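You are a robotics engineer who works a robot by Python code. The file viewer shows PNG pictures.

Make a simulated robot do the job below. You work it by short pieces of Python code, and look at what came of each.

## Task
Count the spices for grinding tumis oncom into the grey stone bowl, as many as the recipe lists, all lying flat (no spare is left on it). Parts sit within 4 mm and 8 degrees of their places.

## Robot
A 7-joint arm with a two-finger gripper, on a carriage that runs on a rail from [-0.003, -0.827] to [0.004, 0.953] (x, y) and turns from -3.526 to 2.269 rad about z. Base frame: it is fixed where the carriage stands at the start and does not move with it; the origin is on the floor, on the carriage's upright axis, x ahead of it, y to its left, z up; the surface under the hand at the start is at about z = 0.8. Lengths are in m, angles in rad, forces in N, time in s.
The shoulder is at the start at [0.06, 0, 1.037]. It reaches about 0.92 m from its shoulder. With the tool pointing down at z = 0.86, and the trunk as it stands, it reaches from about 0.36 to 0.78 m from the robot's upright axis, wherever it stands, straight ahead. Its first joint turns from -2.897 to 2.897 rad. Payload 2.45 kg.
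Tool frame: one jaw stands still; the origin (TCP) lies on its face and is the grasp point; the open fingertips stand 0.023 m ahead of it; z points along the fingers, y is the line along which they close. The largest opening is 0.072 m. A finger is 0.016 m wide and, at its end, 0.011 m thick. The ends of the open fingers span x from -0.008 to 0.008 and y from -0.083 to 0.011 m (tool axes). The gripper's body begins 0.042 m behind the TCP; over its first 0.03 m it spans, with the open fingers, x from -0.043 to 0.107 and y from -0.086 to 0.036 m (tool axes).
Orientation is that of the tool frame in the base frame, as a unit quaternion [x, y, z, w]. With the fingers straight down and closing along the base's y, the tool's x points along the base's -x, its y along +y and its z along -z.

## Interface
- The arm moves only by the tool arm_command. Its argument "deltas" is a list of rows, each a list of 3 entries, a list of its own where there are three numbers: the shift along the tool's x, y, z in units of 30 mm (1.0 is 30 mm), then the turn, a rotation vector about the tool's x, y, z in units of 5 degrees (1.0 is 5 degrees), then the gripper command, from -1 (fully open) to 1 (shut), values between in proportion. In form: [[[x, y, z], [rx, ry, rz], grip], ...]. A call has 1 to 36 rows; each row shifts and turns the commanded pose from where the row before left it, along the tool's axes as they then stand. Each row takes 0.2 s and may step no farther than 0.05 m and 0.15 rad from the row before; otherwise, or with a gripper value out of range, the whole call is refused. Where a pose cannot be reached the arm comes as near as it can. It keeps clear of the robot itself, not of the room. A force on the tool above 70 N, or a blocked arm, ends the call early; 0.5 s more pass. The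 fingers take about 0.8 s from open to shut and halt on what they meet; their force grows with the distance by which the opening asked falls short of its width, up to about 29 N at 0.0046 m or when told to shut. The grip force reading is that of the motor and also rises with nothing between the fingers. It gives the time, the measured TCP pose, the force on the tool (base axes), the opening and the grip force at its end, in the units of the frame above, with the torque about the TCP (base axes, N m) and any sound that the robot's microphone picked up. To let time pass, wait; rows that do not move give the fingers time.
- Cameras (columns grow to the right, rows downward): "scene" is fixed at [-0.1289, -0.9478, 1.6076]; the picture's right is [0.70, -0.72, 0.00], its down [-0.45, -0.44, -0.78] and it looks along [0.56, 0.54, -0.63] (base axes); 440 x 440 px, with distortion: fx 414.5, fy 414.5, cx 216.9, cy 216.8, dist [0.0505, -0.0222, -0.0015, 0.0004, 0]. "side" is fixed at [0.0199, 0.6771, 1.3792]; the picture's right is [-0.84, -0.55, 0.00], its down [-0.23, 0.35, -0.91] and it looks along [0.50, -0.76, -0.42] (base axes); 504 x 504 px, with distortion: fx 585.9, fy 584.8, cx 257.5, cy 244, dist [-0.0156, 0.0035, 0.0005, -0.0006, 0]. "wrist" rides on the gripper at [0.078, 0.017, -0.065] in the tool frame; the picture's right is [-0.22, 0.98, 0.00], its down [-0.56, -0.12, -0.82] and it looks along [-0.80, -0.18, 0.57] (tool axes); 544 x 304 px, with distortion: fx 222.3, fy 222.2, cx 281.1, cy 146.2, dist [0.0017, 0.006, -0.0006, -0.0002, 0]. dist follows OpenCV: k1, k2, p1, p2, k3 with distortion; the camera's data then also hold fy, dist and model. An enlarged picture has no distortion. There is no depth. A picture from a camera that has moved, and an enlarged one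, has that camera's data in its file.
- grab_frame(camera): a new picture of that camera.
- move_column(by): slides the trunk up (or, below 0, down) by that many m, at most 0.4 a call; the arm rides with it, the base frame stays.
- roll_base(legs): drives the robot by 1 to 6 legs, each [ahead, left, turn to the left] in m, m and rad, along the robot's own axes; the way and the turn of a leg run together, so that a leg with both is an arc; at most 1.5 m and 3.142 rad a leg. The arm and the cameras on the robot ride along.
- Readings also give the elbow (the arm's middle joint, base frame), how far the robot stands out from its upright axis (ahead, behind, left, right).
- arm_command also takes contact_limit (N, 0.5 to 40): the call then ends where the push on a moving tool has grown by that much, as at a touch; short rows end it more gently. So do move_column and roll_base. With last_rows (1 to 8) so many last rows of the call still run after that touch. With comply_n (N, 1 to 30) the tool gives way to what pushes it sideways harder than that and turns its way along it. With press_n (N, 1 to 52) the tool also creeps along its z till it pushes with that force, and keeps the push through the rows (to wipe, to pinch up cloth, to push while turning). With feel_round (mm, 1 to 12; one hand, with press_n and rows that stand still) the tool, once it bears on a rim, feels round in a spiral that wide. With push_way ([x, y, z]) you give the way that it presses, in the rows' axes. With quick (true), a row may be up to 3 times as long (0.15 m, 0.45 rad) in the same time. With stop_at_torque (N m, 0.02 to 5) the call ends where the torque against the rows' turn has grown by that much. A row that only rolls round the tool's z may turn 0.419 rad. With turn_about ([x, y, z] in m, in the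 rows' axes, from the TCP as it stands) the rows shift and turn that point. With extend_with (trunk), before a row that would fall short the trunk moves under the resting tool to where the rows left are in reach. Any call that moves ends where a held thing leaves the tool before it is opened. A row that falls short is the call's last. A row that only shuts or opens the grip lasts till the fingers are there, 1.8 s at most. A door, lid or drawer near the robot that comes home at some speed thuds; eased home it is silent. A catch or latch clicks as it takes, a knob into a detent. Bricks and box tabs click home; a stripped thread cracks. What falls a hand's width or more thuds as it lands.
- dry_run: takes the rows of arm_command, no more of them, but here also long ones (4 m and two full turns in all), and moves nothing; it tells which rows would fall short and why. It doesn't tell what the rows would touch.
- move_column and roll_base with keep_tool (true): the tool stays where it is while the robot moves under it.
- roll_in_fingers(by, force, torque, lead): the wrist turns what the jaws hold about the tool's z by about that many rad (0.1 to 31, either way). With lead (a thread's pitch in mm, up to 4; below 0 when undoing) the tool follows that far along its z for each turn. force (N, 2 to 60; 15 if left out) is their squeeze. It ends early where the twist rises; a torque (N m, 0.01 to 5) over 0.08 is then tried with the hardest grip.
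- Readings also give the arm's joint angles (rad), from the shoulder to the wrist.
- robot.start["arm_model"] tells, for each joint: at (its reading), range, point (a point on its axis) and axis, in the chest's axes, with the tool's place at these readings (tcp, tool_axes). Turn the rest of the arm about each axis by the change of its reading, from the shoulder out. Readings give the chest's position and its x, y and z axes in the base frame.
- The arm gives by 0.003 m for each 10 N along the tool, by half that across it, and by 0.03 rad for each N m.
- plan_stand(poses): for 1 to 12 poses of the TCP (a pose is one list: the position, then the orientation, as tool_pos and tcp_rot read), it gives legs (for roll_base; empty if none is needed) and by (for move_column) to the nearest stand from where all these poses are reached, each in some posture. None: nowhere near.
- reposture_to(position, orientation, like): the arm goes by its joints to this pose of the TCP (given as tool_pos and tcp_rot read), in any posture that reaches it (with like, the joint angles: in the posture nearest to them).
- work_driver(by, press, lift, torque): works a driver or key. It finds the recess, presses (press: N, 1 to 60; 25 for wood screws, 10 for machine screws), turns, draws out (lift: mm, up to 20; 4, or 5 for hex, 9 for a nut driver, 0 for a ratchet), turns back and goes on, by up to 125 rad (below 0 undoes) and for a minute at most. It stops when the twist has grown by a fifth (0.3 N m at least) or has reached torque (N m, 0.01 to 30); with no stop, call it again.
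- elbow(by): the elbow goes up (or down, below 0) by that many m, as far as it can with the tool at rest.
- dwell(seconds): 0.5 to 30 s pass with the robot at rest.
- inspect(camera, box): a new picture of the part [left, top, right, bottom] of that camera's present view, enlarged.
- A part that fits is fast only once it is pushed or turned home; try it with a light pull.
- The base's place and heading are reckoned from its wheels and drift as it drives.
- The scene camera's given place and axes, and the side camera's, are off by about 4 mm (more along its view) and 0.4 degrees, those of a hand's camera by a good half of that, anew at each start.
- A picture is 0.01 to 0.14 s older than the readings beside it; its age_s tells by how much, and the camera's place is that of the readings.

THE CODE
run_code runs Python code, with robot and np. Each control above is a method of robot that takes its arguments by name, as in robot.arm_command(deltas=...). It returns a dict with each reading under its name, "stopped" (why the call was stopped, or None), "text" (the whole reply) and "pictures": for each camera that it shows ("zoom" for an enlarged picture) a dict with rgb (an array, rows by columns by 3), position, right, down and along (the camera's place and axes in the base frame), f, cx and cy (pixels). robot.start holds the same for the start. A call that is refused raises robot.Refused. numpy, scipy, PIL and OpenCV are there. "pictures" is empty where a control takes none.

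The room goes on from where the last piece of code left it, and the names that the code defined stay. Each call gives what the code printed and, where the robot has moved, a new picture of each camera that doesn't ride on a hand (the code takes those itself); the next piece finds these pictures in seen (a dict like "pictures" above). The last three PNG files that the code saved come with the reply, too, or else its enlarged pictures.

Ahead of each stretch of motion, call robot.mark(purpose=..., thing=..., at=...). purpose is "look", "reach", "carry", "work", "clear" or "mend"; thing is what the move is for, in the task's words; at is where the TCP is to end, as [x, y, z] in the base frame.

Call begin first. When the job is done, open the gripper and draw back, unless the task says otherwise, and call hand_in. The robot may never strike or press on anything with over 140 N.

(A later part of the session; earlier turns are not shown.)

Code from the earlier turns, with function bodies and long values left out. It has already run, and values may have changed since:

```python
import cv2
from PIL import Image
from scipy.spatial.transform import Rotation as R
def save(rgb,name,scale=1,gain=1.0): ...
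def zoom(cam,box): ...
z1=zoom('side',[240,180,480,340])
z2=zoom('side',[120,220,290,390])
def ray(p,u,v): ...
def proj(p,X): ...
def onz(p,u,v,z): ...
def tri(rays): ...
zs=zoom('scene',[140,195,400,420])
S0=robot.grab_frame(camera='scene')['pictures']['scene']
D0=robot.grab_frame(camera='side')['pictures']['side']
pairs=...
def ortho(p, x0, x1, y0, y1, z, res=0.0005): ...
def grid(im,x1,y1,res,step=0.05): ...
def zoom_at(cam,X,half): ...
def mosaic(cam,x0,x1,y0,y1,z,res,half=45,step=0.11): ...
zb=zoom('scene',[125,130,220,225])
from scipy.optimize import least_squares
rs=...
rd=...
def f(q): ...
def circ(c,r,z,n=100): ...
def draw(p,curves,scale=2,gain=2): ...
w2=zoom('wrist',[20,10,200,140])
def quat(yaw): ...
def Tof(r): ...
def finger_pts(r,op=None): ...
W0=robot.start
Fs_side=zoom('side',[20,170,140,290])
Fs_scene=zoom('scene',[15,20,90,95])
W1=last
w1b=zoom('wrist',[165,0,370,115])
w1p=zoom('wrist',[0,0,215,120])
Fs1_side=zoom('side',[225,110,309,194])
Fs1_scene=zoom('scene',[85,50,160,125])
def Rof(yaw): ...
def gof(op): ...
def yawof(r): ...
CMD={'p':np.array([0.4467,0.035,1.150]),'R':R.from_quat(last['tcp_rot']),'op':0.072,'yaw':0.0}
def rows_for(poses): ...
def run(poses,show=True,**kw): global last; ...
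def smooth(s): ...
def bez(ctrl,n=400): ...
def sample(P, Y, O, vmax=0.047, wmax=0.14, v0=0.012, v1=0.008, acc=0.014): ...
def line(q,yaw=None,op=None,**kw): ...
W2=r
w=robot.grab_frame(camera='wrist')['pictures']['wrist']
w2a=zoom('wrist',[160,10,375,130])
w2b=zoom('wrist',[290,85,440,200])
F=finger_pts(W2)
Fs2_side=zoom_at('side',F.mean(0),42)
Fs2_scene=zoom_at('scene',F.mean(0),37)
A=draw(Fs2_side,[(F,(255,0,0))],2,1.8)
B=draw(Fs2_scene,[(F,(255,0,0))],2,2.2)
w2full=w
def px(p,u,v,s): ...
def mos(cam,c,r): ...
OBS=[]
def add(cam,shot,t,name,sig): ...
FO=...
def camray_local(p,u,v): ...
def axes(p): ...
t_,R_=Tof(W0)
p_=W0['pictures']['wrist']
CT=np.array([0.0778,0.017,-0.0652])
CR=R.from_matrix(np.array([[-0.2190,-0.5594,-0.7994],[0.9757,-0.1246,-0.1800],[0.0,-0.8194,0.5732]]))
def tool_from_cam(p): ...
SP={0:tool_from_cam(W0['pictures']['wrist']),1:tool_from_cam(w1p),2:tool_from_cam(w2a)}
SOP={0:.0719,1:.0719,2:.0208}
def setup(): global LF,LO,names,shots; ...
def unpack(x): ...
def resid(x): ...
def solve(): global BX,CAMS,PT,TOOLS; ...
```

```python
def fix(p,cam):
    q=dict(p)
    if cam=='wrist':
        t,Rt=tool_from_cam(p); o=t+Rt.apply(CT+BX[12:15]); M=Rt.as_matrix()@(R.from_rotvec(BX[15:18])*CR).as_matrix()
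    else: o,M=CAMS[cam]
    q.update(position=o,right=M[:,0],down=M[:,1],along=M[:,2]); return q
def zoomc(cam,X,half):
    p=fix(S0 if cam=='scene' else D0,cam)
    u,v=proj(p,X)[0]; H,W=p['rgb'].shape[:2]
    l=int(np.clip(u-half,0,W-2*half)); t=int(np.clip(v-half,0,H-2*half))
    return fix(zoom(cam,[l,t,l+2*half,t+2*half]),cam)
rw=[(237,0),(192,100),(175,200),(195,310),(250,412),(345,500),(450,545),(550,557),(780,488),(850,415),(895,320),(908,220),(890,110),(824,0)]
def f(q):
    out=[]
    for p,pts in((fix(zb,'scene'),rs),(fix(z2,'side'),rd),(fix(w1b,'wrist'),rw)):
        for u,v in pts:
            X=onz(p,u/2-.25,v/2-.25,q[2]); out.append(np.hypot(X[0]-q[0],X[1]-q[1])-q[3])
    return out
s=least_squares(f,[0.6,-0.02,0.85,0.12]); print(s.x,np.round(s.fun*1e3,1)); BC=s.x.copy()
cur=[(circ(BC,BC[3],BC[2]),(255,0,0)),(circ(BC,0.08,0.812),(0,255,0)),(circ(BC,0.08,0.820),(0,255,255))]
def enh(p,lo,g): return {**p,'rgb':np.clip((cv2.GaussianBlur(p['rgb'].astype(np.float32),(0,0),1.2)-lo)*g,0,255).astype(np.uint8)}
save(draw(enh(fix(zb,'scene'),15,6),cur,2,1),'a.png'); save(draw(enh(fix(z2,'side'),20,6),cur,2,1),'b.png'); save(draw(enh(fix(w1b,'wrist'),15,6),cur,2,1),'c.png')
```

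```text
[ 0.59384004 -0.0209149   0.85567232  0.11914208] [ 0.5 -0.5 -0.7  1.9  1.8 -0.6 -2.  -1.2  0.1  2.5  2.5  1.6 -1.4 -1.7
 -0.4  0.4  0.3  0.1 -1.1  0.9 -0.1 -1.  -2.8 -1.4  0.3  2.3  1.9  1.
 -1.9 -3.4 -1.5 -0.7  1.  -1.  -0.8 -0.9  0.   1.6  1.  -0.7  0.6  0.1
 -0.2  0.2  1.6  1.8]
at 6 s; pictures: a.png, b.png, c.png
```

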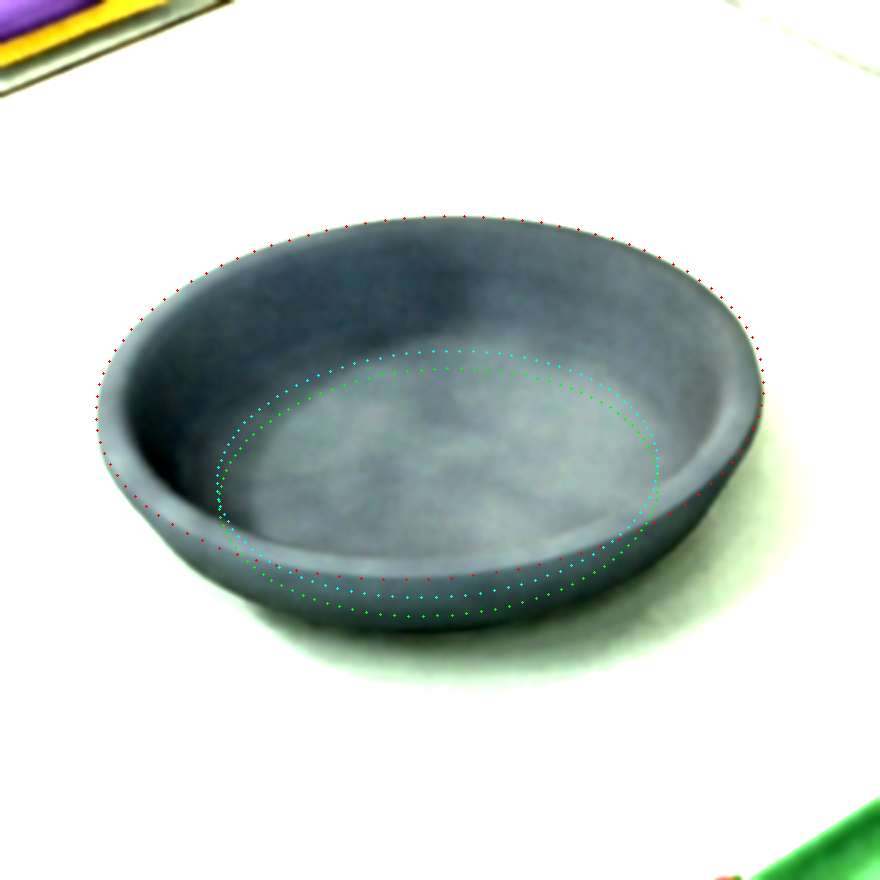

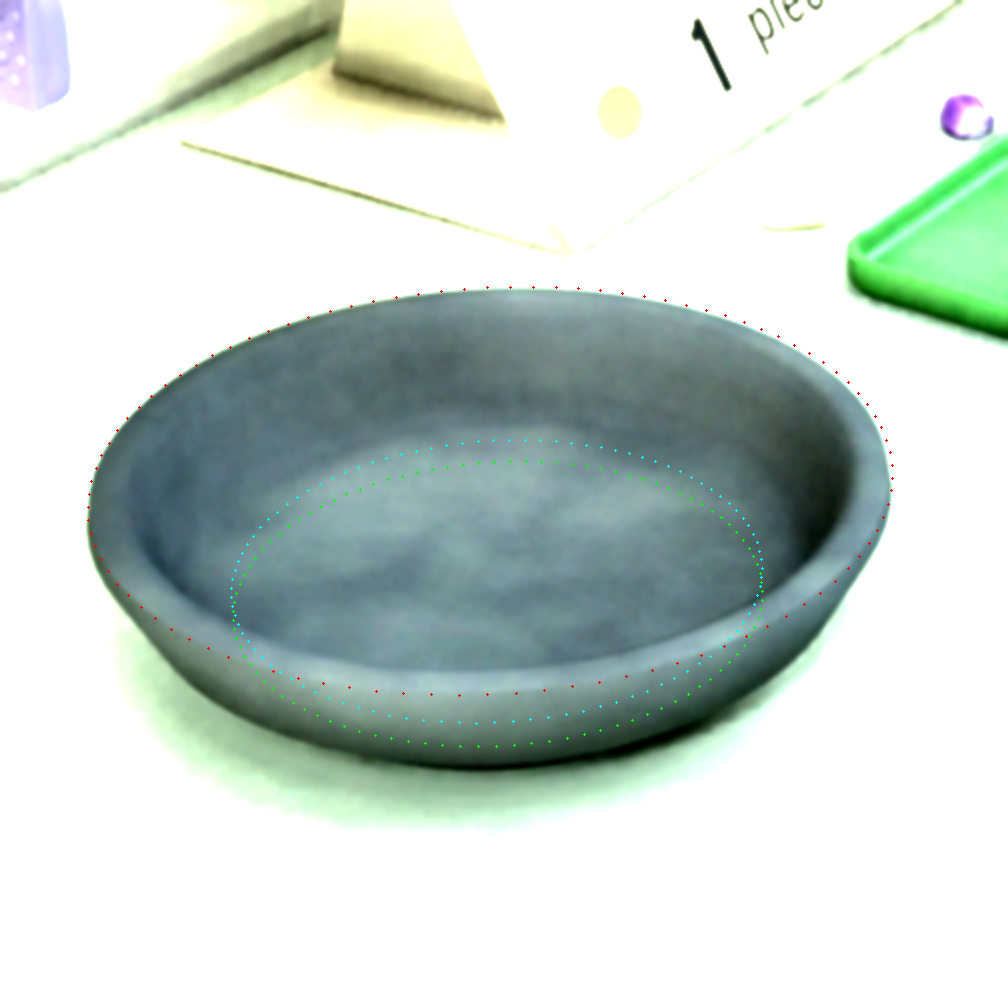

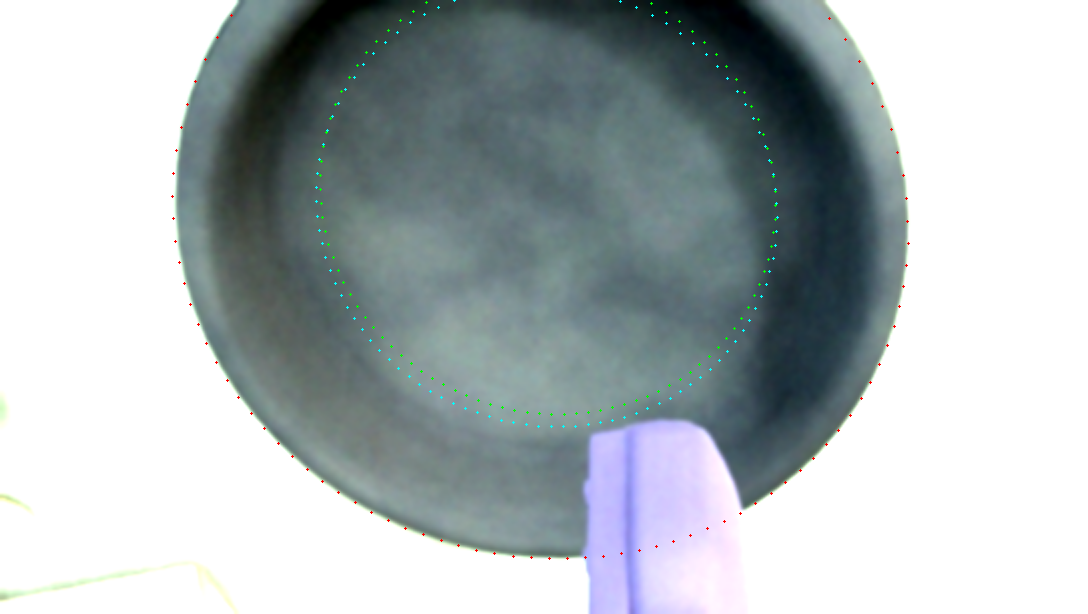

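```python
from scipy import ndimage as ndi
def seg(p,kind):
    a=cv2.GaussianBlur(p['rgb'].astype(np.float32),(0,0),0.8); r,g,b=a[...,0],a[...,1],a[...,2]
    if kind=='P': m=(r+b)/2>g*1.0
    elif kind=='R': m=r>g*1.15
    elif kind=='O': m=r>g*1.0
    else: m=r>g*0.82
    return ndi.binary_fill_holes(ndi.binary_opening(m,iterations=1))
def blob(p,X,kind):
    m=seg(p,kind); L,n=ndi.label(m); u,v=proj(p,X)[0]
    d,(ii,jj)=ndi.distance_transform_edt(~m,return_indices=True)
    v=int(np.clip(round(v),0,m.shape[0]-1));u=int(np.clip(round(u),0,m.shape[1]-1))
    return L==L[ii[v,u],jj[v,u]]
def contour(m): return max(cv2.findContours(m.astype(np.uint8),0,1)[0],key=len)[:,0].astype(float)
def rays_of(p,C):
    d=p['along']+((C[:,0:1]-p['cx'])/p['f'])*p['right']+((C[:,1:2]-p['cy'])/p['f'])*p['down']; return d/np.linalg.norm(d,axis=1)[:,None]
def fit_ell(views,X0,a0=.014,b0=.009,floor=None):
    best=None
    for th in (0,.8,1.6,2.4):
        def f(q):
            M=R.from_euler('z',q[6]).as_matrix().T/q[3:6,None]; out=[]
            for o,D in views:
                oo=M@(o-q[:3]); DD=D@M.T; DD/=np.linalg.norm(DD,axis=1)[:,None]
                out+=list((np.linalg.norm(np.cross(oo,DD),axis=1)-1)*10*np.sqrt(60/len(D)))
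            out.append((q[4]-q[5])/0.003)
            if floor: out.append((q[2]-q[5]-floor)/0.001)
            return out
        s=least_squares(f,[*X0,a0,b0,b0,th],x_scale=[.001]*6+[.1])
        if best is None or s.cost<best.cost: best=s
    q=best.x.copy()
    if q[4]>q[3]: q[3],q[4]=q[4],q[3]; q[6]+=np.pi/2
    q[6]=(q[6]+np.pi/2)%np.pi-np.pi/2
    return q,best.cost
PT.update(O1=np.array([0.514,-0.549,0.807]),O2=np.array([0.373,-0.555,0.807]),O3=np.array([0.344,-0.634,0.807]),O4=np.array([0.361,-0.697,0.807]),O5=np.array([0.591,-0.697,0.807]),O6=np.array([0.461,-0.843,0.801]),P2=np.array([0.333,-0.452,0.811]))
ELL={};tiles=[];VIEWS={}
for n in ['P1','P3','P4','P5','P6','P7','G1','G2','G3','G4','K1','K2','O1','O2','O3','O4','O6']:
    views=[];tl=[]
    for cam,h in(('scene',37),('side',42)):
        p=zoomc(cam,PT[n],h); m=blob(p,PT[n],n[0]); C=contour(m); views.append((p['position'],rays_of(p,C[::2])))
        a=np.clip(p['rgb']*1.7,0,255).astype(np.uint8); a[C[:,1].astype(int),C[:,0].astype(int)]=(255,255,0)
        u,v=proj(p,PT[n])[0].astype(int); a=np.pad(a,((70,70),(70,70),(0,0))); tl.append(a[v:v+140,u:u+140])
    if n in('G1','G2','G3','K1','P6','P7'):
        p=fix(w1p,'wrist'); views.append((p['position'],rays_of(p,contour(blob(p,PT[n],n[0])))))
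    VIEWS[n]=views
    q,c=fit_ell(views,PT[n]); ELL[n]=q; print(n,q[:3].round(4),'size mm',(q[3:6]*2e3).round(1),'dir',np.degrees(q[6]).round(0),'bottom',(q[2]-q[5]).round(4),round(c,1))
    t=np.hstack(tl).copy(); cv2.putText(t,n,(2,14),0,.5,(255,255,255),1); tiles.append(t)
while len(tiles)%4: tiles.append(tiles[0]*0)
save(np.vstack([np.hstack(tiles[i:i+4]) for i in range(0,len(tiles),4)]),'a.png',1.4)
```

```text
P1 [ 0.4252 -0.4215  0.8103] size mm [27.3 21.1 18.1] dir -10.0 bottom 0.8013 5.4
P3 [ 0.472  -0.6456  0.8103] size mm [27.4 21.1 17.6] dir -21.0 bottom 0.8014 6.3
P4 [ 0.4355 -0.7038  0.8101] size mm [27.6 20.9 17. ] dir 85.0 bottom 0.8016 18.1
P5 [ 0.5409 -0.8019  0.8049] size mm [27.8 21.4 17.7] dir -3.0 bottom 0.7961 9.0
P6 [1962.6289 -269.2019 1815.8236] size mm [5372424.1   -8886.  5372424.1] dir -8.0 bottom -870.3884 0.0
P7 [ 0.6637 -0.4127  0.8058] size mm [26.5 21.5 18.4] dir -43.0 bottom 0.7965 18.6
G1 [ 0.5127 -0.4237  0.8094] size mm [27.8 17.5 14.8] dir -20.0 bottom 0.802 49.3
G2 [ 0.5607 -0.4787  0.8098] size mm [27.8 17.3 14.9] dir -73.0 bottom 0.8023 40.1
G3 [ 0.4978 -0.5018  0.8096] size mm [27.7 17.7 15.1] dir 27.0 bottom 0.8021 59.3
G4 [ 0.4082 -0.6567  0.8083] size mm [27.6 17.4 13.6] dir 79.0 bottom 0.8015 31.4
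K1 [ 0.5805 -0.434   0.8114] size mm [25.4 17.3 15.8] dir -69.0 bottom 0.8035 26.0
K2 [ 0.424  -0.5191  0.8108] size mm [25.5 17.7 15.8] dir 76.0 bottom 0.8029 11.6
O1 [ 0.5154 -0.549   0.8085] size mm [36.4  9.6  9.7] dir 49.0 bottom 0.8037 90.7
O2 [ 0.3718 -0.556   0.8087] size mm [35.6 10.3  9.2] dir -16.0 bottom 0.8042 91.0
O3 [ 0.3429 -0.6347  0.8094] size mm [  8.4 -39.6  12.4] dir 23.0 bottom 0.8032 98.3
O4 [ 0.3618 -0.7009  0.8076] size mm [39.2  9.3 10. ] dir 66.0 bottom 0.8027 90.5
O6 [ 0.4651 -0.8443  0.8036] size mm [34.1 11.4  9.3] dir -37.0 bottom 0.7989 84.2
at 6 s; pictures: a.png
```

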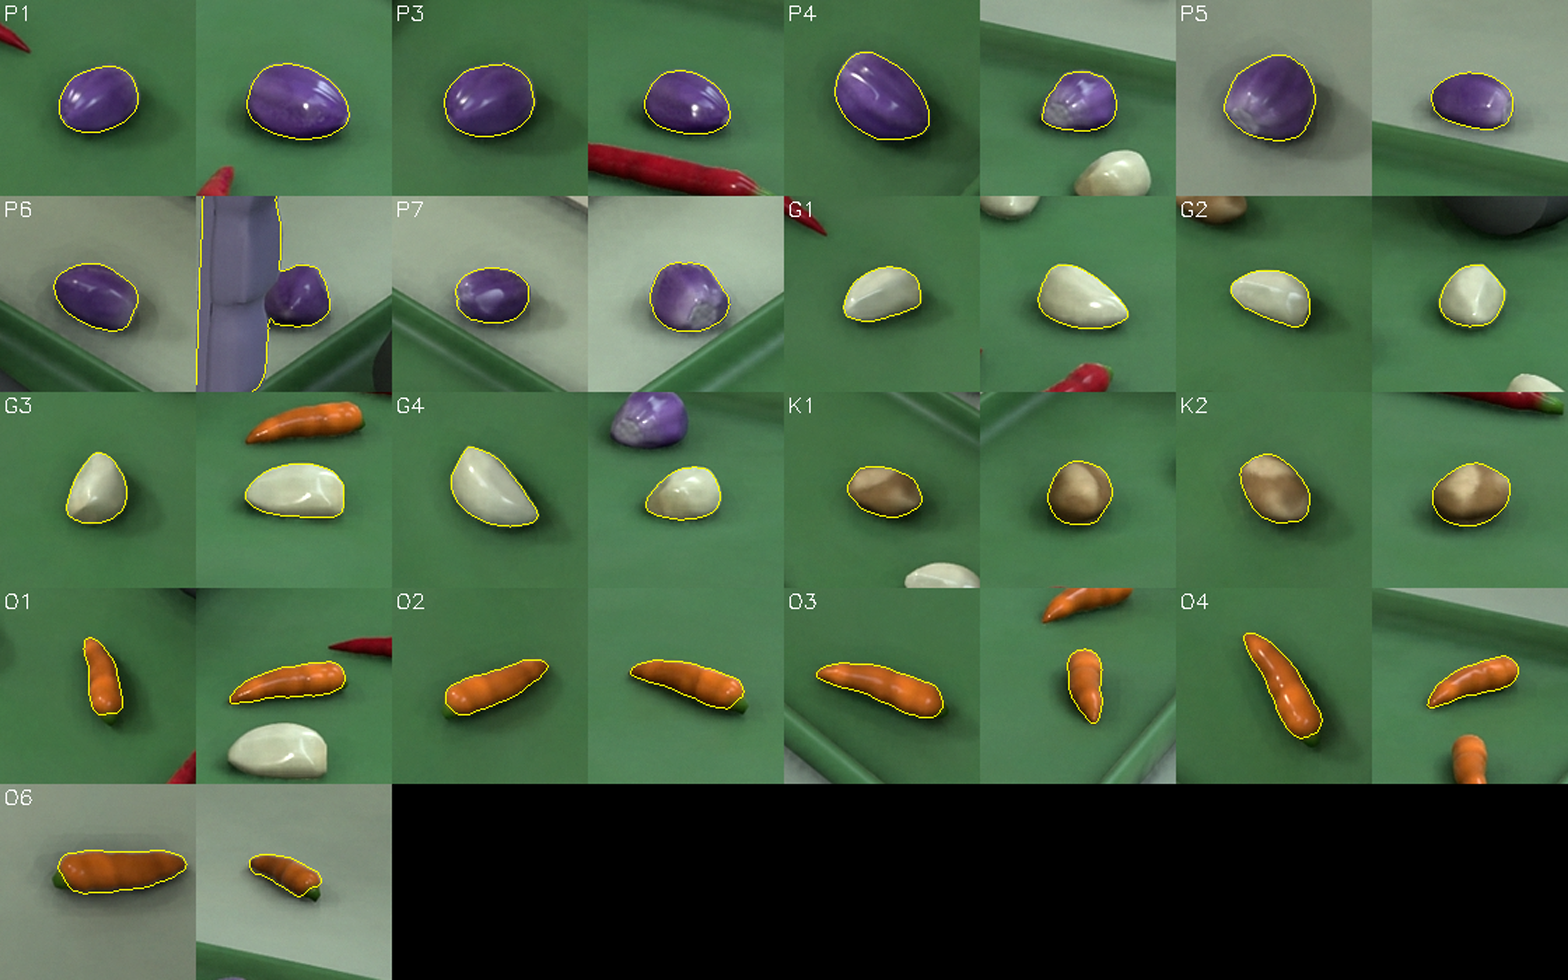

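```python
def centerline(p,A,B,z,kind='R',n=20):
    # silhouette edges across the A->B line, on the plane z; width corrected for the slant of the view
    A=np.array(A[:2]);B=np.array(B[:2]);L=np.linalg.norm(B-A);e=(B-A)/L;nn=np.array([-e[1],e[0]])
    m=seg(p,kind).astype(np.float32); out=[]
    for s in np.linspace(0,1,n+1):
        t=np.arange(-0.014,0.014,0.0001); P=np.c_[A+e*L*s+t[:,None]*nn,np.full(len(t),z)]
        uv=proj(p,P); val=ndi.map_coordinates(m,[uv[:,1],uv[:,0]],order=1)>0.5
        if val.sum()<3: out.append((s*L,np.nan,np.nan));continue
        d=P[len(t)//2]-p['position']; k=abs(d[2])/np.hypot(d[2],d[:2]@nn)
        out.append((s*L,t[val].mean(),val.sum()*0.0001*k))
    return np.array(out)
p7=zoomc('scene',[0.375,-0.19,0.801],37); p7d=zoomc('side',[0.375,-0.19,0.801],42)
PT['R7t']=onz(fix(z1,'side'),390/2-.25,787/2-.25,0.8003); print(PT['R7t'], onz(fix(zs,'scene'),39/2.5-.3,216/2.5-.3,0.8003))
RED={}
np.set_printoptions(linewidth=200,suppress=True)
for n in ['R1','R2','R3','R4','R6','R7']:
    A,B=PT[n+'s'],PT[n+'t']; z=0.8015 if n=='R7' else 0.807
    p=zoomc('scene',(A+B)/2,37); c=centerline(p,A,B,z); RED[n]=c
    print(n,'L',c[-1,0].round(4)); print(' off',(c[:,1]*1e3).round(1)); print(' wid',(c[:,2]*1e3).round(1))
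    p=zoomc('side',(A+B)/2,42); c=centerline(p,A,B,z); print(' sdo',(c[:,1]*1e3).round(1))
    if n in('R1','R3'):
        c=centerline(fix(w2a,'wrist'),A,B,z); print(' wro',(c[:,1]*1e3).round(1)); print(' wrw',(c[:,2]*1e3).round(1))
```

```text
[ 0.39687729 -0.14334557  0.8003    ] [ 0.39803392 -0.14161765  0.8003    ]
R1 L 0.0953
 off [ nan  4.4  4.   3.6  3.6  3.   2.4  1.3  0.2 -0.3 -0.7 -1.2 -1.5 -1.3 -1.2 -1.1 -0.8 -0.7 -0.6 -0.8 -1.3]
 wid [nan 7.2 9.7 9.3 8.9 8.9 8.9 9.4 8.9 8.6 8.9 8.6 8.5 8.5 8.1 7.4 6.3 5.5 4.7 3.3 1.3]
 sdo [ nan  nan -1.7  1.9  2.9  3.4  3.   1.9  1.5  0.8  0.2 -0.8 -1.1 -1.3 -1.7 -1.5 -1.  -0.6 -0.6 -0.6  nan]
 wro [ nan  nan  0.4  0.6  0.7  0.7  0.1 -0.5 -1.5 -2.3 -2.8 -3.6 -3.8 -3.6 -3.3 -3.1 -2.5 -1.9 -1.4 -0.9  nan]
 wrw [ nan  nan  7.   9.9 10.4  9.8 10.4 10.2 10.7 10.1  9.5  9.5  9.3  8.9  8.7  8.5  7.5  6.4  4.9  3.2  nan]
R2 L 0.0951
 off [ nan  3.8  3.6  3.4  3.4  2.7  2.2  1.1  0.2 -0.4 -1.1 -1.7 -1.7 -1.6 -1.6 -1.4 -1.2 -0.9 -0.9 -1.2 -1.6]
 wid [nan 7.4 9.6 9.2 9.3 9.  9.2 9.5 8.8 8.5 8.8 8.5 8.4 8.  8.  7.8 6.5 5.5 4.8 3.2 1.3]
 sdo [ nan  nan -1.5  1.9  2.8  3.3  2.7  1.7  1.   0.7 -0.2 -1.  -1.4 -1.7 -2.  -1.8 -1.3 -0.9 -1.2 -0.8  nan]
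R3 L 0.096
 off [ nan  nan  1.3 -1.  -1.7 -2.1 -2.2 -2.5 -3.5 -4.5 -4.8 -5.3 -5.7 -5.6 -5.1 -4.9 -4.  -3.  -2.  -1.   nan]
 wid [nan nan 2.6 8.9 9.8 9.5 8.9 9.3 9.3 9.3 8.9 8.9 8.7 8.5 8.7 8.7 8.  6.9 5.8 4.6 nan]
 sdo [-3.6 -2.3 -1.3 -1.1 -1.7 -2.5 -2.8 -3.2 -3.7 -4.6 -4.5 -4.6 -5.  -4.6 -3.9 -3.3 -2.3 -1.6 -0.8  0.3  1.1]
 wro [ nan  2.3  2.3  2.   1.5  0.9  0.7 -0.2 -1.2 -1.7 -2.2 -2.9 -2.6 -2.4 -2.3 -2.  -1.5 -1.  -0.5 -0.2 -0.3]
 wrw [ nan  6.5 10.  10.1  9.8 10.7 10.2 10.1  9.9  9.8  9.6  9.2  8.9  8.8  9.1  8.4  7.2  6.2  5.3  3.4  0.5]
R4 L 0.0949
 off [ nan  3.5  3.4  3.2  2.9  2.5  1.8  0.7 -0.2 -0.9 -1.6 -2.2 -2.2 -2.1 -2.2 -1.9 -1.5 -1.5 -1.2 -1.5 -1.7]
 wid [nan 6.2 9.7 9.4 9.  9.1 9.  9.4 9.  8.7 8.9 8.6 8.7 8.2 8.3 7.6 6.4 5.5 5.  3.3 1.2]
 sdo [ nan  nan -2.   1.1  1.7  1.8  1.3  0.1 -0.3 -0.9 -1.7 -2.5 -3.1 -3.  -3.3 -3.1 -2.6 -2.1 -2.  -1.4  nan]
R6 L 0.0947
 off [ nan  nan  1.4  1.8  2.2  1.9  1.3  0.6 -0.2 -0.8 -1.9 -2.4 -2.6 -2.8 -2.7 -2.3 -1.9 -1.4 -1.  -0.4  nan]
 wid [ nan  nan  5.2  9.8 10.1  9.9 10.2 10.8 10.5 10.3  9.7  9.4  9.2  8.5  8.3  8.   7.3  6.   5.1  3.3  nan]
 sdo [ nan  nan -1.4 -3.  -3.4 -3.5 -3.8 -4.  -4.5 -5.1 -5.1 -5.6 -5.6 -5.6 -5.  -4.8 -4.6 -2.4 -0.7  1.6  nan]
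R7 L 0.0954
 off [ nan  nan  nan  0.9  1.1  1.1  0.7  0.2 -0.8 -1.5 -2.2 -2.7 -3.  -3.1 -3.  -2.5 -2.2 -1.5 -0.7 -0.2  nan]
 wid [ nan  nan  nan  9.  10.   9.6  9.1  9.7 10.2 10.1  9.3  9.6  8.8  8.6  7.9  8.4  7.5  6.5  5.5  4.   nan]
 sdo [ nan -4.4 -3.6 -2.9 -3.6 -3.9 -4.6 -4.9 -5.3 -6.2 -6.5 -6.3 -6.5 -6.4 -5.5 -4.5 -3.3 -2.3 -1.2  0.4  1.8]
at 6 s; pictures: 144_zoom.png, 145_zoom.png, 146_zoom.png
```

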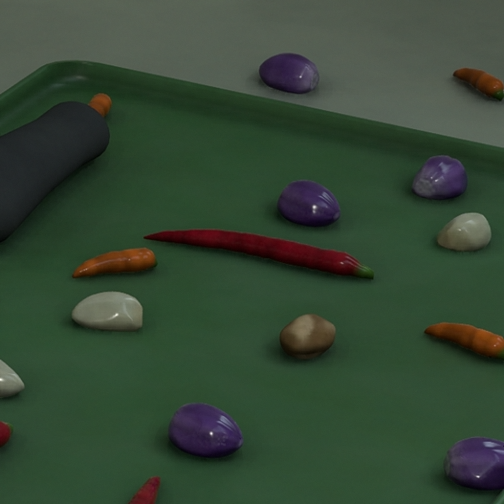

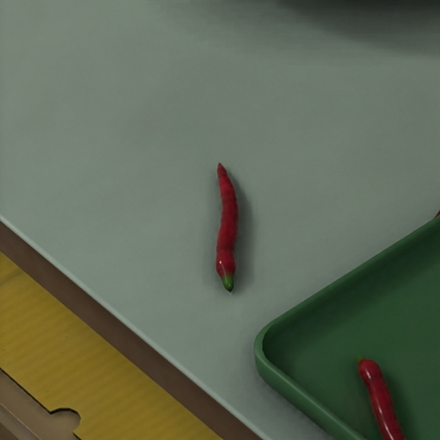

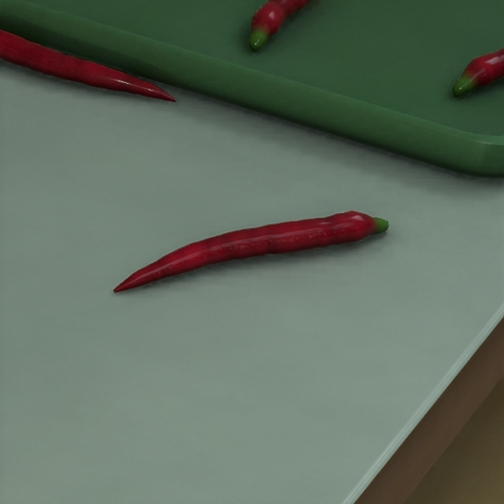

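```python
def avg(pf,n=6):
    ps=[pf() for _ in range(n)]; q=dict(ps[0]); q['rgb']=np.mean([p['rgb'] for p in ps],0).astype(np.float32); return q
zbs=fix(zb,'scene'); zds=fix(z2,'side'); zws=fix(w1b,'wrist')
def tex(p,z,res=0.001):
    q=dict(p); q['rgb']=cv2.GaussianBlur(p['rgb'].astype(np.float32),(0,0),1.0)
    im,m=ortho(q,BC[0]-.11,BC[0]+.11,BC[1]-.11,BC[1]+.11,z,res); g=np.log(np.maximum(im.mean(2),1))
    return cv2.GaussianBlur(g,(0,0),1.5)-cv2.GaussianBlur(g,(0,0),7)
yy,xx=np.mgrid[:220,:220]; rr=np.hypot(yy-110,xx-110)
for z in np.arange(0.806,0.836,0.002):
    a,b,c=[tex(p,z)[:220,:220] for p in(zbs,zds,zws)]
    o=[]
    for m in(rr<25,(rr>=25)&(rr<45),(rr>=45)&(rr<65)&(yy<110)):
        o+=[np.corrcoef(a[m],c[m])[0,1],np.corrcoef(b[m],c[m])[0,1]]
    print(round(z,3),np.round(o,2))
save(np.repeat(np.hstack([np.clip(128+tex(p,0.82)*2500,0,255) for p in(zbs,zds,zws)])[...,None],3,2),'a.png',2.2)
```

```text
0.806 [-0.39 -0.45 -0.05 -0.2   0.06  0.14]
0.808 [-0.34 -0.55 -0.02 -0.13  0.02  0.14]
0.81 [-0.25 -0.52  0.03 -0.04 -0.    0.15]
0.812 [-0.12 -0.31  0.08  0.05  0.02  0.17]
0.814 [ 0.04 -0.01  0.15  0.15  0.08  0.19]
0.816 [0.22 0.31 0.28 0.32 0.2  0.22]
0.818 [0.44 0.63 0.47 0.57 0.39 0.26]
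0.82 [0.71 0.87 0.71 0.82 0.62 0.31]
0.822 [0.93 0.96 0.91 0.95 0.79 0.38]
0.824 [0.92 0.86 0.92 0.86 0.79 0.44]
0.826 [0.7  0.63 0.74 0.65 0.61 0.4 ]
0.828 [0.41 0.36 0.5  0.42 0.4  0.28]
0.83 [0.16 0.15 0.28 0.22 0.21 0.16]
0.832 [-0.04  0.03  0.11  0.04  0.01  0.06]
0.834 [-0.19 -0.03  0.   -0.06 -0.14  0.  ]
at 6 s; pictures: a.png
```

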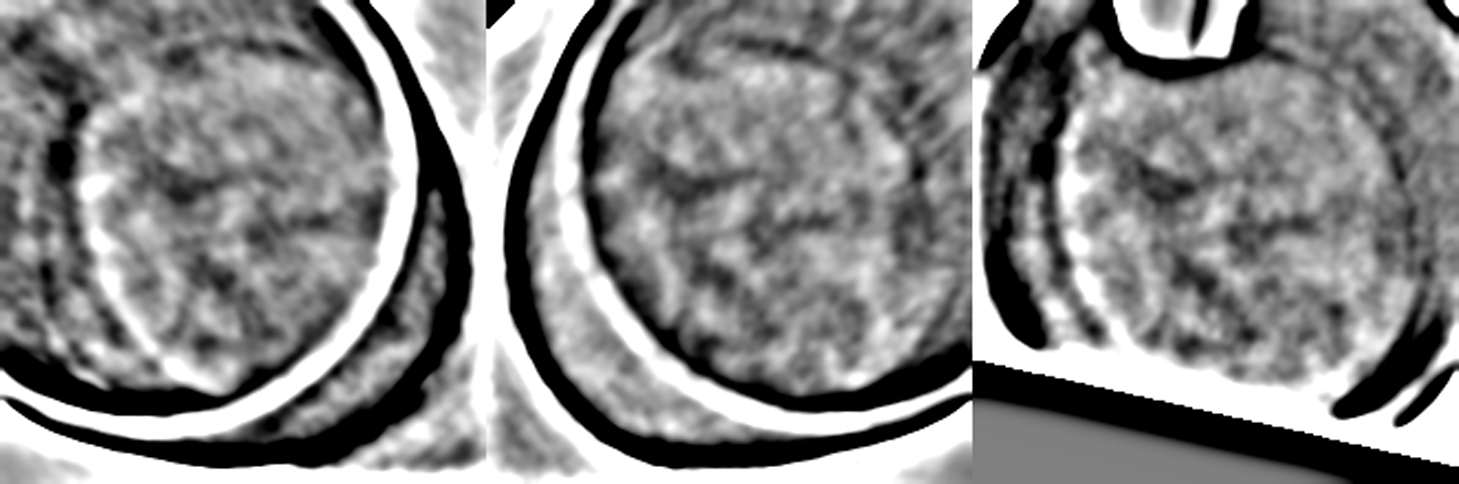

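```python
def tex2(p,z,res=0.0005):
    q=dict(p); q['rgb']=cv2.GaussianBlur(p['rgb'].astype(np.float32),(0,0),0.8)
    im,m=ortho(q,BC[0]-.11,BC[0]+.11,BC[1]-.11,BC[1]+.11,z,res); g=np.log(np.maximum(im.mean(2),1))[:440,:440]
    pol=cv2.warpPolar(g,(220,720),(220,220),220,cv2.INTER_LINEAR)  # rows angle, cols radius (0.5mm)
    return cv2.GaussianBlur(pol,(0,0),sigmaX=1.5,sigmaY=2)-cv2.GaussianBlur(pol,(0,0),sigmaX=1.5,sigmaY=14)
zs_=np.arange(0.818,0.852,0.001); T=[[tex2(p,z) for p in(zbs,zds,zws)] for z in zs_]
ang=np.arange(720)/2 # 0=right(-y), 90=down(-x),180=left(+y),270=up(+x)
ms=(ang>150)&(ang<225); md=((ang>290)|(ang<20)); mf=(ang>250)&(ang<300)
for r0 in range(50,102,4):
    sl=slice(2*r0-4,2*r0+4); o=[]
    for (i,j,m) in((0,2,ms),(1,2,md),(0,1,mf)):
        c=[np.corrcoef(t[i][m,sl].ravel(),t[j][m,sl].ravel())[0,1] for t in T]; k=int(np.argmax(c)); o+=[zs_[k].round(3),round(c[k],2)]
    print(r0,np.array(o))
```

```text
50 [0.822 0.72  0.822 0.79  0.823 0.84 ]
54 [0.824 0.79  0.822 0.83  0.823 0.53 ]
58 [0.824 0.91  0.823 0.87  0.844 0.63 ]
62 [0.823 0.92  0.821 0.87  0.842 0.67 ]
66 [0.823 0.91  0.82  0.8   0.823 0.65 ]
70 [0.822 0.9   0.822 0.82  0.825 0.62 ]
74 [0.822 0.83  0.823 0.82  0.824 0.8  ]
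78 [0.823 0.81  0.822 0.77  0.822 0.81 ]
82 [0.823 0.9   0.821 0.76  0.823 0.92 ]
86 [0.823 0.86  0.825 0.72  0.822 0.88 ]
90 [0.824 0.87  0.822 0.62  0.822 0.71 ]
94 [0.835 0.78  0.827 0.55  0.832 0.5  ]
98 [0.835 0.78  0.84  0.56  0.834 0.5  ]
at 6 s; pictures: none, as the robot has not moved
```

```python
from scipy.optimize import minimize
ZB=0.8225; ZT=0.802; ZC=0.7965
sr=np.linspace(0,1,11); r_off=np.array([0,1.0,1.1,0.4,-1.3,-2.5,-3.2,-2.8,-2,-1,0]); r_w=np.array([3,7,10,10.3,10.3,9.6,9.1,8.8,7.3,5,1.5])
ss=np.linspace(0.02,0.98,17)
# piece frame: x along the piece (red: stem -> tip), y to its left; mm
MOD={'R':np.c_[(ss-.5)*95,np.interp(ss,sr,r_off),np.interp(ss,sr,r_w)/2],
 'P':np.array([[-4,0,9.8],[0,0,10.6],[4,0,9.8]]),'G':np.array([[-6,0,8],[0,0,9],[6,0,8.]]),'K':np.array([[-4.5,0,8.2],[0,0,8.8],[4.5,0,8.2]]),
 'O':np.array([[-14.5,0,5.5],[-7,0,6],[0,0,6],[7,0,6],[14.5,0,5.5]])}
WID={'R':10,'P':21,'G':17.5,'K':17.5,'O':10}
def circs(k,q):
    c,s=np.cos(q[2]),np.sin(q[2]);m=MOD[k]
    return np.c_[q[0]+c*m[:,0]-s*m[:,1],q[1]+s*m[:,0]+c*m[:,1],m[:,2]]
# for the small pieces q[2] is the hand's yaw: fixed finger on the +y side of the piece frame
def lay_cost(Q,kinds,fixedC,cp=6,cf=3,RU=82,RF=89,detail=False):
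    Cs=[circs(k,q) for k,q in zip(kinds,Q)]; cost=0; det=[]
    prev=fixedC
    for k,q,C in zip(kinds,Q,Cs):
        d=np.hypot(C[:,None,0]-prev[None,:,0],C[:,None,1]-prev[None,:,1])-C[:,None,2]-prev[None,:,2]
        c,s=np.cos(q[2]),np.sin(q[2]); dx=prev[:,0]-q[0];dy=prev[:,1]-q[1]; lx=c*dx+s*dy; ly=-s*dx+c*dy
        w=WID[k]/2; ex=np.abs(lx)-8; ey=np.abs(ly+2.5)-(w+13.5)
        df=np.hypot(np.maximum(ex,0),np.maximum(ey,0))+np.minimum(np.maximum(ex,ey),0)-prev[:,2]
        rw=np.hypot(C[:,0],C[:,1])+C[:,2]
        fx=np.array([8,-8,8,-8]);fy=np.array([w+11,w+11,-w-16,-w-16]); rf=np.hypot(q[0]+c*fx-s*fy,q[1]+s*fx+c*fy)
        cost+=(np.maximum(cp-d,0)**2).sum()*.5+(np.maximum(cf-df,0)**2).sum()+(np.maximum(rw-RU,0)**2).sum()+(np.maximum(rf-RF,0)**2).sum()
        det.append((d.min(),df.min(),rw.max(),rf.max())); prev=np.vstack([prev,C])
    return np.array(det) if detail else cost
def show_lay(items,name,hand=()):
    S=4.5; im=np.full((900,900,3),60,np.uint8); P=lambda u,v:(int(450-v*S),int(450-u*S))
    cv2.circle(im,(450,450),int(88*S),(120,120,120),1)
    col={'R':(200,30,40),'P':(150,70,200),'G':(230,230,200),'K':(180,130,80),'O':(240,140,30)}
    for i,(k,q) in enumerate(items):
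        for c in circs(k,q): cv2.circle(im,P(c[0],c[1]),int(c[2]*S),col[k],-1)
    for i,(k,q) in enumerate(items):
        if k!='R':
            c,s=np.cos(q[2]),np.sin(q[2]);w=WID[k]/2
            for y0,y1,cl in((w,w+11,(0,200,255)),(-w,-w-16,(0,255,0))):
                cv2.polylines(im,[np.array([P(q[0]+c*x-s*y,q[1]+s*x+c*y) for x,y in((8,y0),(8,y1),(-8,y1),(-8,y0))])],True,cl,1)
        cv2.putText(im,str(i+1),P(q[0]-2,q[1]+2),0,.6,(0,0,0),2)
    Image.fromarray(im).save(name)
import time
kinds=list('OOOOGGGGKPPPPP')
def reds(u0,p): return [('R',np.array([u0-p*i,0,-np.pi/2])) for i in range(6)]
rng=np.random.default_rng(0); t0=time.time(); results=[]
def attempt(u0,p,Q0):
    F=np.vstack([circs(k,q) for k,q in reds(u0,p)]); sc=np.array([1,1,1/15])
    s=minimize(lambda x:lay_cost(x.reshape(-1,3)*sc,kinds,F),(Q0/sc).ravel(),method='L-BFGS-B',options=dict(maxiter=60))
    Q=s.x.reshape(-1,3)*sc; return s.fun,u0,p,Q,lay_cost(Q,kinds,F,detail=True)
h=np.pi/2
Q0=np.array([[73,20,-h],[73,-20,-h],[-73,20,-h],[-73,-20,-h],[-48,-45,-h],[-48,-15,-h],[-48,15,-h],[-48,45,-h],[-22,-66,-h],[10,-67,-h],[43,-60,-h],[43,60,-h],[10,67,-h],[-22,66,-h]],float)
for u0,p in((52,15),(48,15)):
    res_=attempt(u0,p,Q0); results.append(res_); print(u0,p,round(res_[0],1),time.time()-t0); print(res_[4].round(1).T)
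b=min(results,key=lambda r:r[0]); show_lay(reds(b[1],b[2])+list(zip(kinds,b[3])),'a.png')
```

```text
52 15 515.6 8.925989151000977
[[ 2.4  0.3 30.8  3.   2.   2.7  1.9  2.6  2.6  8.7  0.  -0.2  7.   4.4]
 [-1.8 -2.4 23.3 12.   2.2  0.4  0.8  2.2  1.3  1.6  1.4  2.7  1.5  0.3]
 [87.8 86.1 81.8 83.3 73.  61.9 62.8 76.5 84.1 82.9 86.3 86.3 82.3 83.9]
 [92.3 93.2 94.1 94.2 89.6 66.3 68.8 89.8 90.3 82.7 90.  89.8 82.8 91.7]]
48 15 400.5 18.03947353363037
[[ 4.6  2.8 25.8  3.1  3.5  0.6  1.9  3.8  3.8  8.6  1.6  1.1 10.1  3.5]
 [-1.  -0.5 18.   1.7  0.6  1.4  2.3  2.4  0.6  1.1  1.3  2.6  1.3  0.6]
 [86.  82.4 84.5 82.6 82.  63.4 69.4 84.2 80.8 82.9 85.8 86.5 85.  77.5]
 [91.5 91.7 93.4 93.7 90.4 62.  73.7 86.9 93.  82.6 89.4 89.5 86.2 91.6]]
at 6 s; pictures: a.png
```

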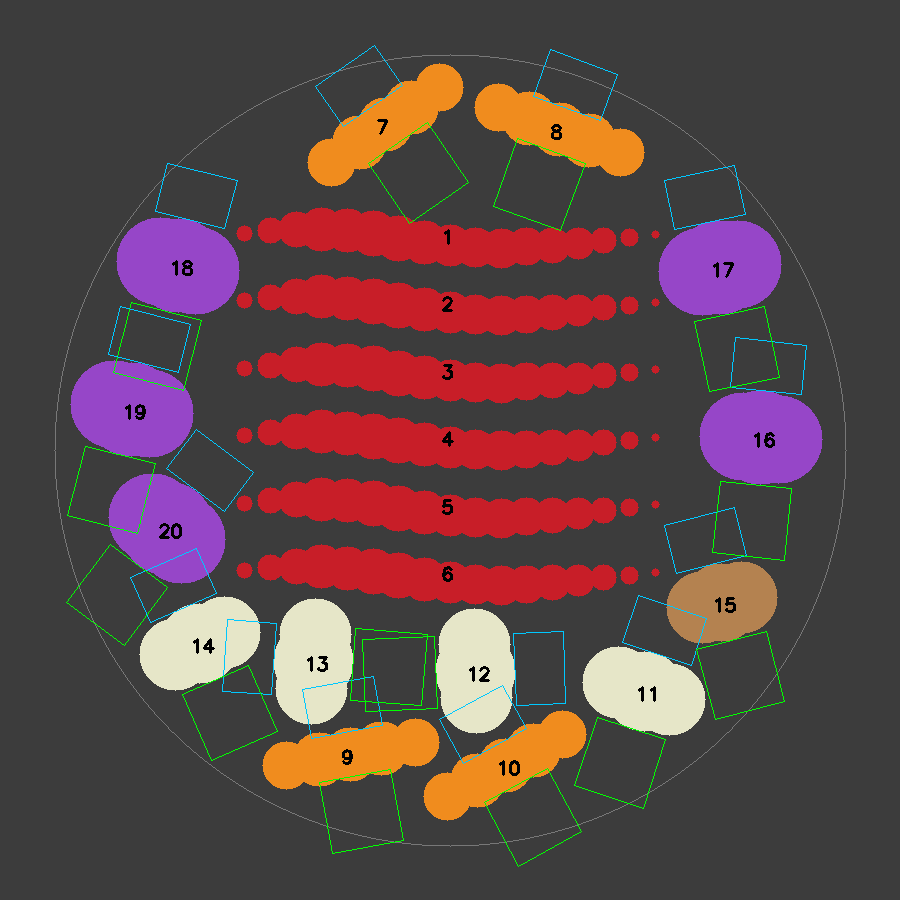

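```python
def wrapyaw(a,lo=-3*np.pi/4): return (a-lo)%np.pi+lo
kinds=list('OOOOGGGGKPPPPP')
def ring(phi,r=71): 
    a=np.radians(phi); return [r*np.cos(a),r*np.sin(a),wrapyaw(a+np.pi/2)]
results=[]
for nm,O in (('rad',[[65,12,0],[65,-12,0],[-65,12,0],[-65,-12,0]]),('diag',[[65,16,-.7],[65,-16,-.7],[-65,16,-.7],[-65,-16,-.7]])):
    Q0=np.array(O+[ring(a) for a in(40,140,-40,-140,65,115,-65,-115,90,-90)],float)
    res_=attempt(35,14,Q0); results.append(res_); print(nm,round(res_[0],1)); print(res_[4].round(1).T)
b=min(results,key=lambda r:r[0]); show_lay(reds(b[1],b[2])+list(zip(kinds,b[3])),'a.png')
```

```text
rad 412.3
[[ 4.5  3.3  3.9  3.3  5.   4.1  4.4  3.8  1.3 12.4  3.8  4.5  3.2  2.6]
 [14.5  2.4  8.3  2.9  1.8  2.2  1.   2.   2.2 -2.2  2.  -4.6  0.6 -2.3]
 [83.3 84.6 84.4 84.  83.6 83.8 80.1 84.  84.9 83.7 83.4 79.  80.6 75. ]
 [74.7 82.  81.4 80.6 88.6 81.9 89.9 82.7 90.7 94.8 90.4 95.7 90.5 91.5]]
diag 133.0
[[ 4.8  5.9  3.3  5.4  4.5  5.   5.3  4.3  1.6  3.9  2.5  6.3  4.4  2.9]
 [12.   1.9 11.6  2.5  2.   2.5  0.5  2.5  2.2  7.6  2.3  0.3  0.4  1. ]
 [83.7 82.1 84.8 82.4 84.2 83.5 79.9 84.3 83.8 82.9 85.1 83.  81.1 77.1]
 [81.7 75.1 78.6 87.2 83.  88.9 91.2 86.  90.9 84.5 90.4 89.8 91.2 90.4]]
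at 6 s; pictures: a.png
```

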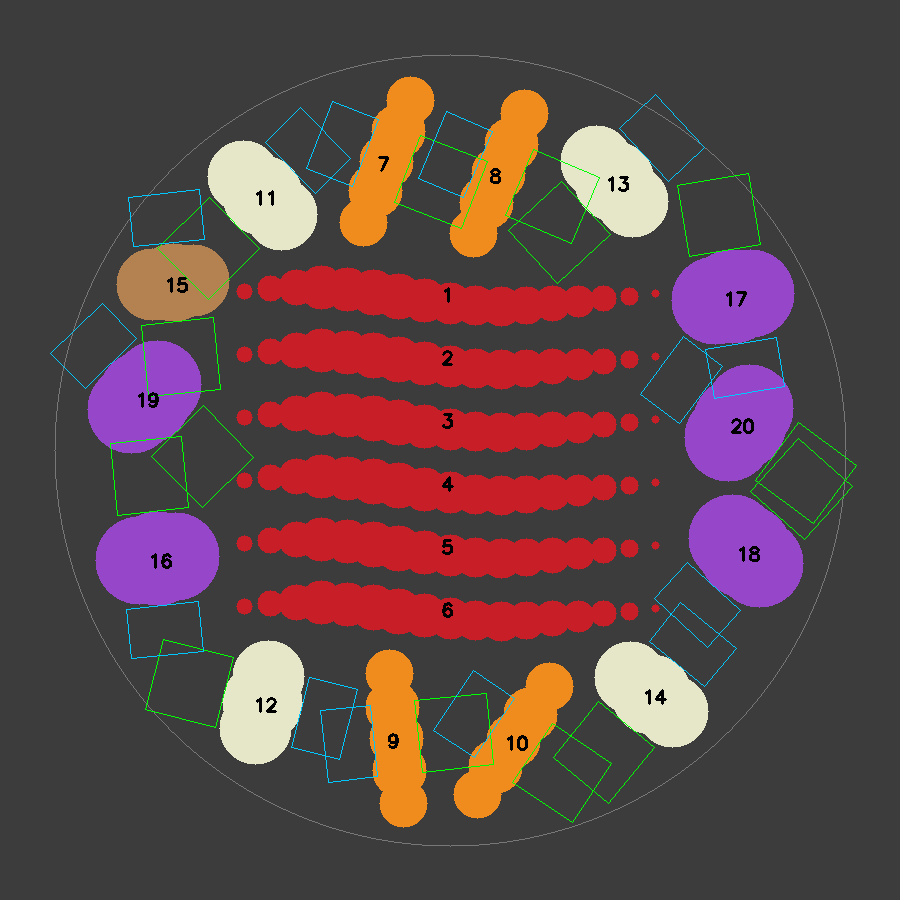

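```python
def ydir(yaw): return np.array([-np.sin(yaw),np.cos(yaw),0.])
def xdir(yaw): return np.array([-np.cos(yaw),-np.sin(yaw),0.])
def red_grasp(n,yaw_near):
    A,B=PT[n+'s'][:2],PT[n+'t'][:2]; e=(B-A)/np.linalg.norm(B-A); nn=np.array([-e[1],e[0]])
    c=A+(B-A)*0.45+nn*(-0.0018); th=np.arctan2(e[1],e[0])+np.radians(-6)
    yaw=(th-yaw_near+np.pi/2)%np.pi-np.pi/2+yaw_near
    return c,yaw
def wz(X,half=60):
    p=robot.grab_frame(camera='wrist')['pictures']['wrist']; u,v=proj(fix(p,'wrist'),X)[0]
    hw=int(half*544/304); l=int(np.clip(u-hw,0,544-2*hw)); t=int(np.clip(v-half,0,304-2*half))
    return fix(zoom('wrist',[l,t,l+2*hw,t+2*half]),'wrist')
def down_to(q,yaw,op,h=0.06,**kw):
    # from where the hand is, ending in a vertical descent
    q=np.array(q); up=np.array([0,0,1.]); p=CMD['p']
    P=np.vstack([bez([p,p+(q+up*h-p)*.5,q+up*(h+.01),q+up*0.02]),np.linspace(q+up*0.02,q,20)[1:]])
    s=np.r_[0,np.cumsum(np.linalg.norm(np.diff(P,axis=0),axis=1))]
    Y=CMD['yaw']+(yaw-CMD['yaw'])*smooth(s/max(s[-1]-0.03,1e-3))
    return sample(P,Y,np.full(len(P),op),**kw)
c,yaw=red_grasp('R3',-np.pi/2); g=np.r_[c,ZT+0.0032+0.023]+ydir(yaw)*0.0067; print(g,np.degrees(yaw))
robot.mark(purpose='reach',thing='curly red chilli',at=list(map(float,g)))
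r=run(down_to(g,yaw,0.021,v1=0.004))
p=wz(g-[0,0,0.02],90); print('cam tool',tool_from_cam(robot.grab_frame(camera='wrist')['pictures']['wrist'])[0]-g)
save(p['rgb'],'a.png',2,1.8); save(zoomc('side',g-[0,0,.015],42)['rgb'],'b.png',1.5,1.6)
```

```text
[ 0.49766803 -0.35110313  0.8282    ] -96.03526136321044
t 7.3 pos [0.4978, -0.3522, 0.8283] err mm [ 0.1 -1.1  0.1] rot [ 0.004  0.001 -0.002] F [-0.1, -0.1, 0.3] op 0.0207 gf 0.0 stop None []
cam tool [-0.00018705 -0.00032207  0.00111695]
at 7 s; pictures: scene, side, a.png, b.png
```

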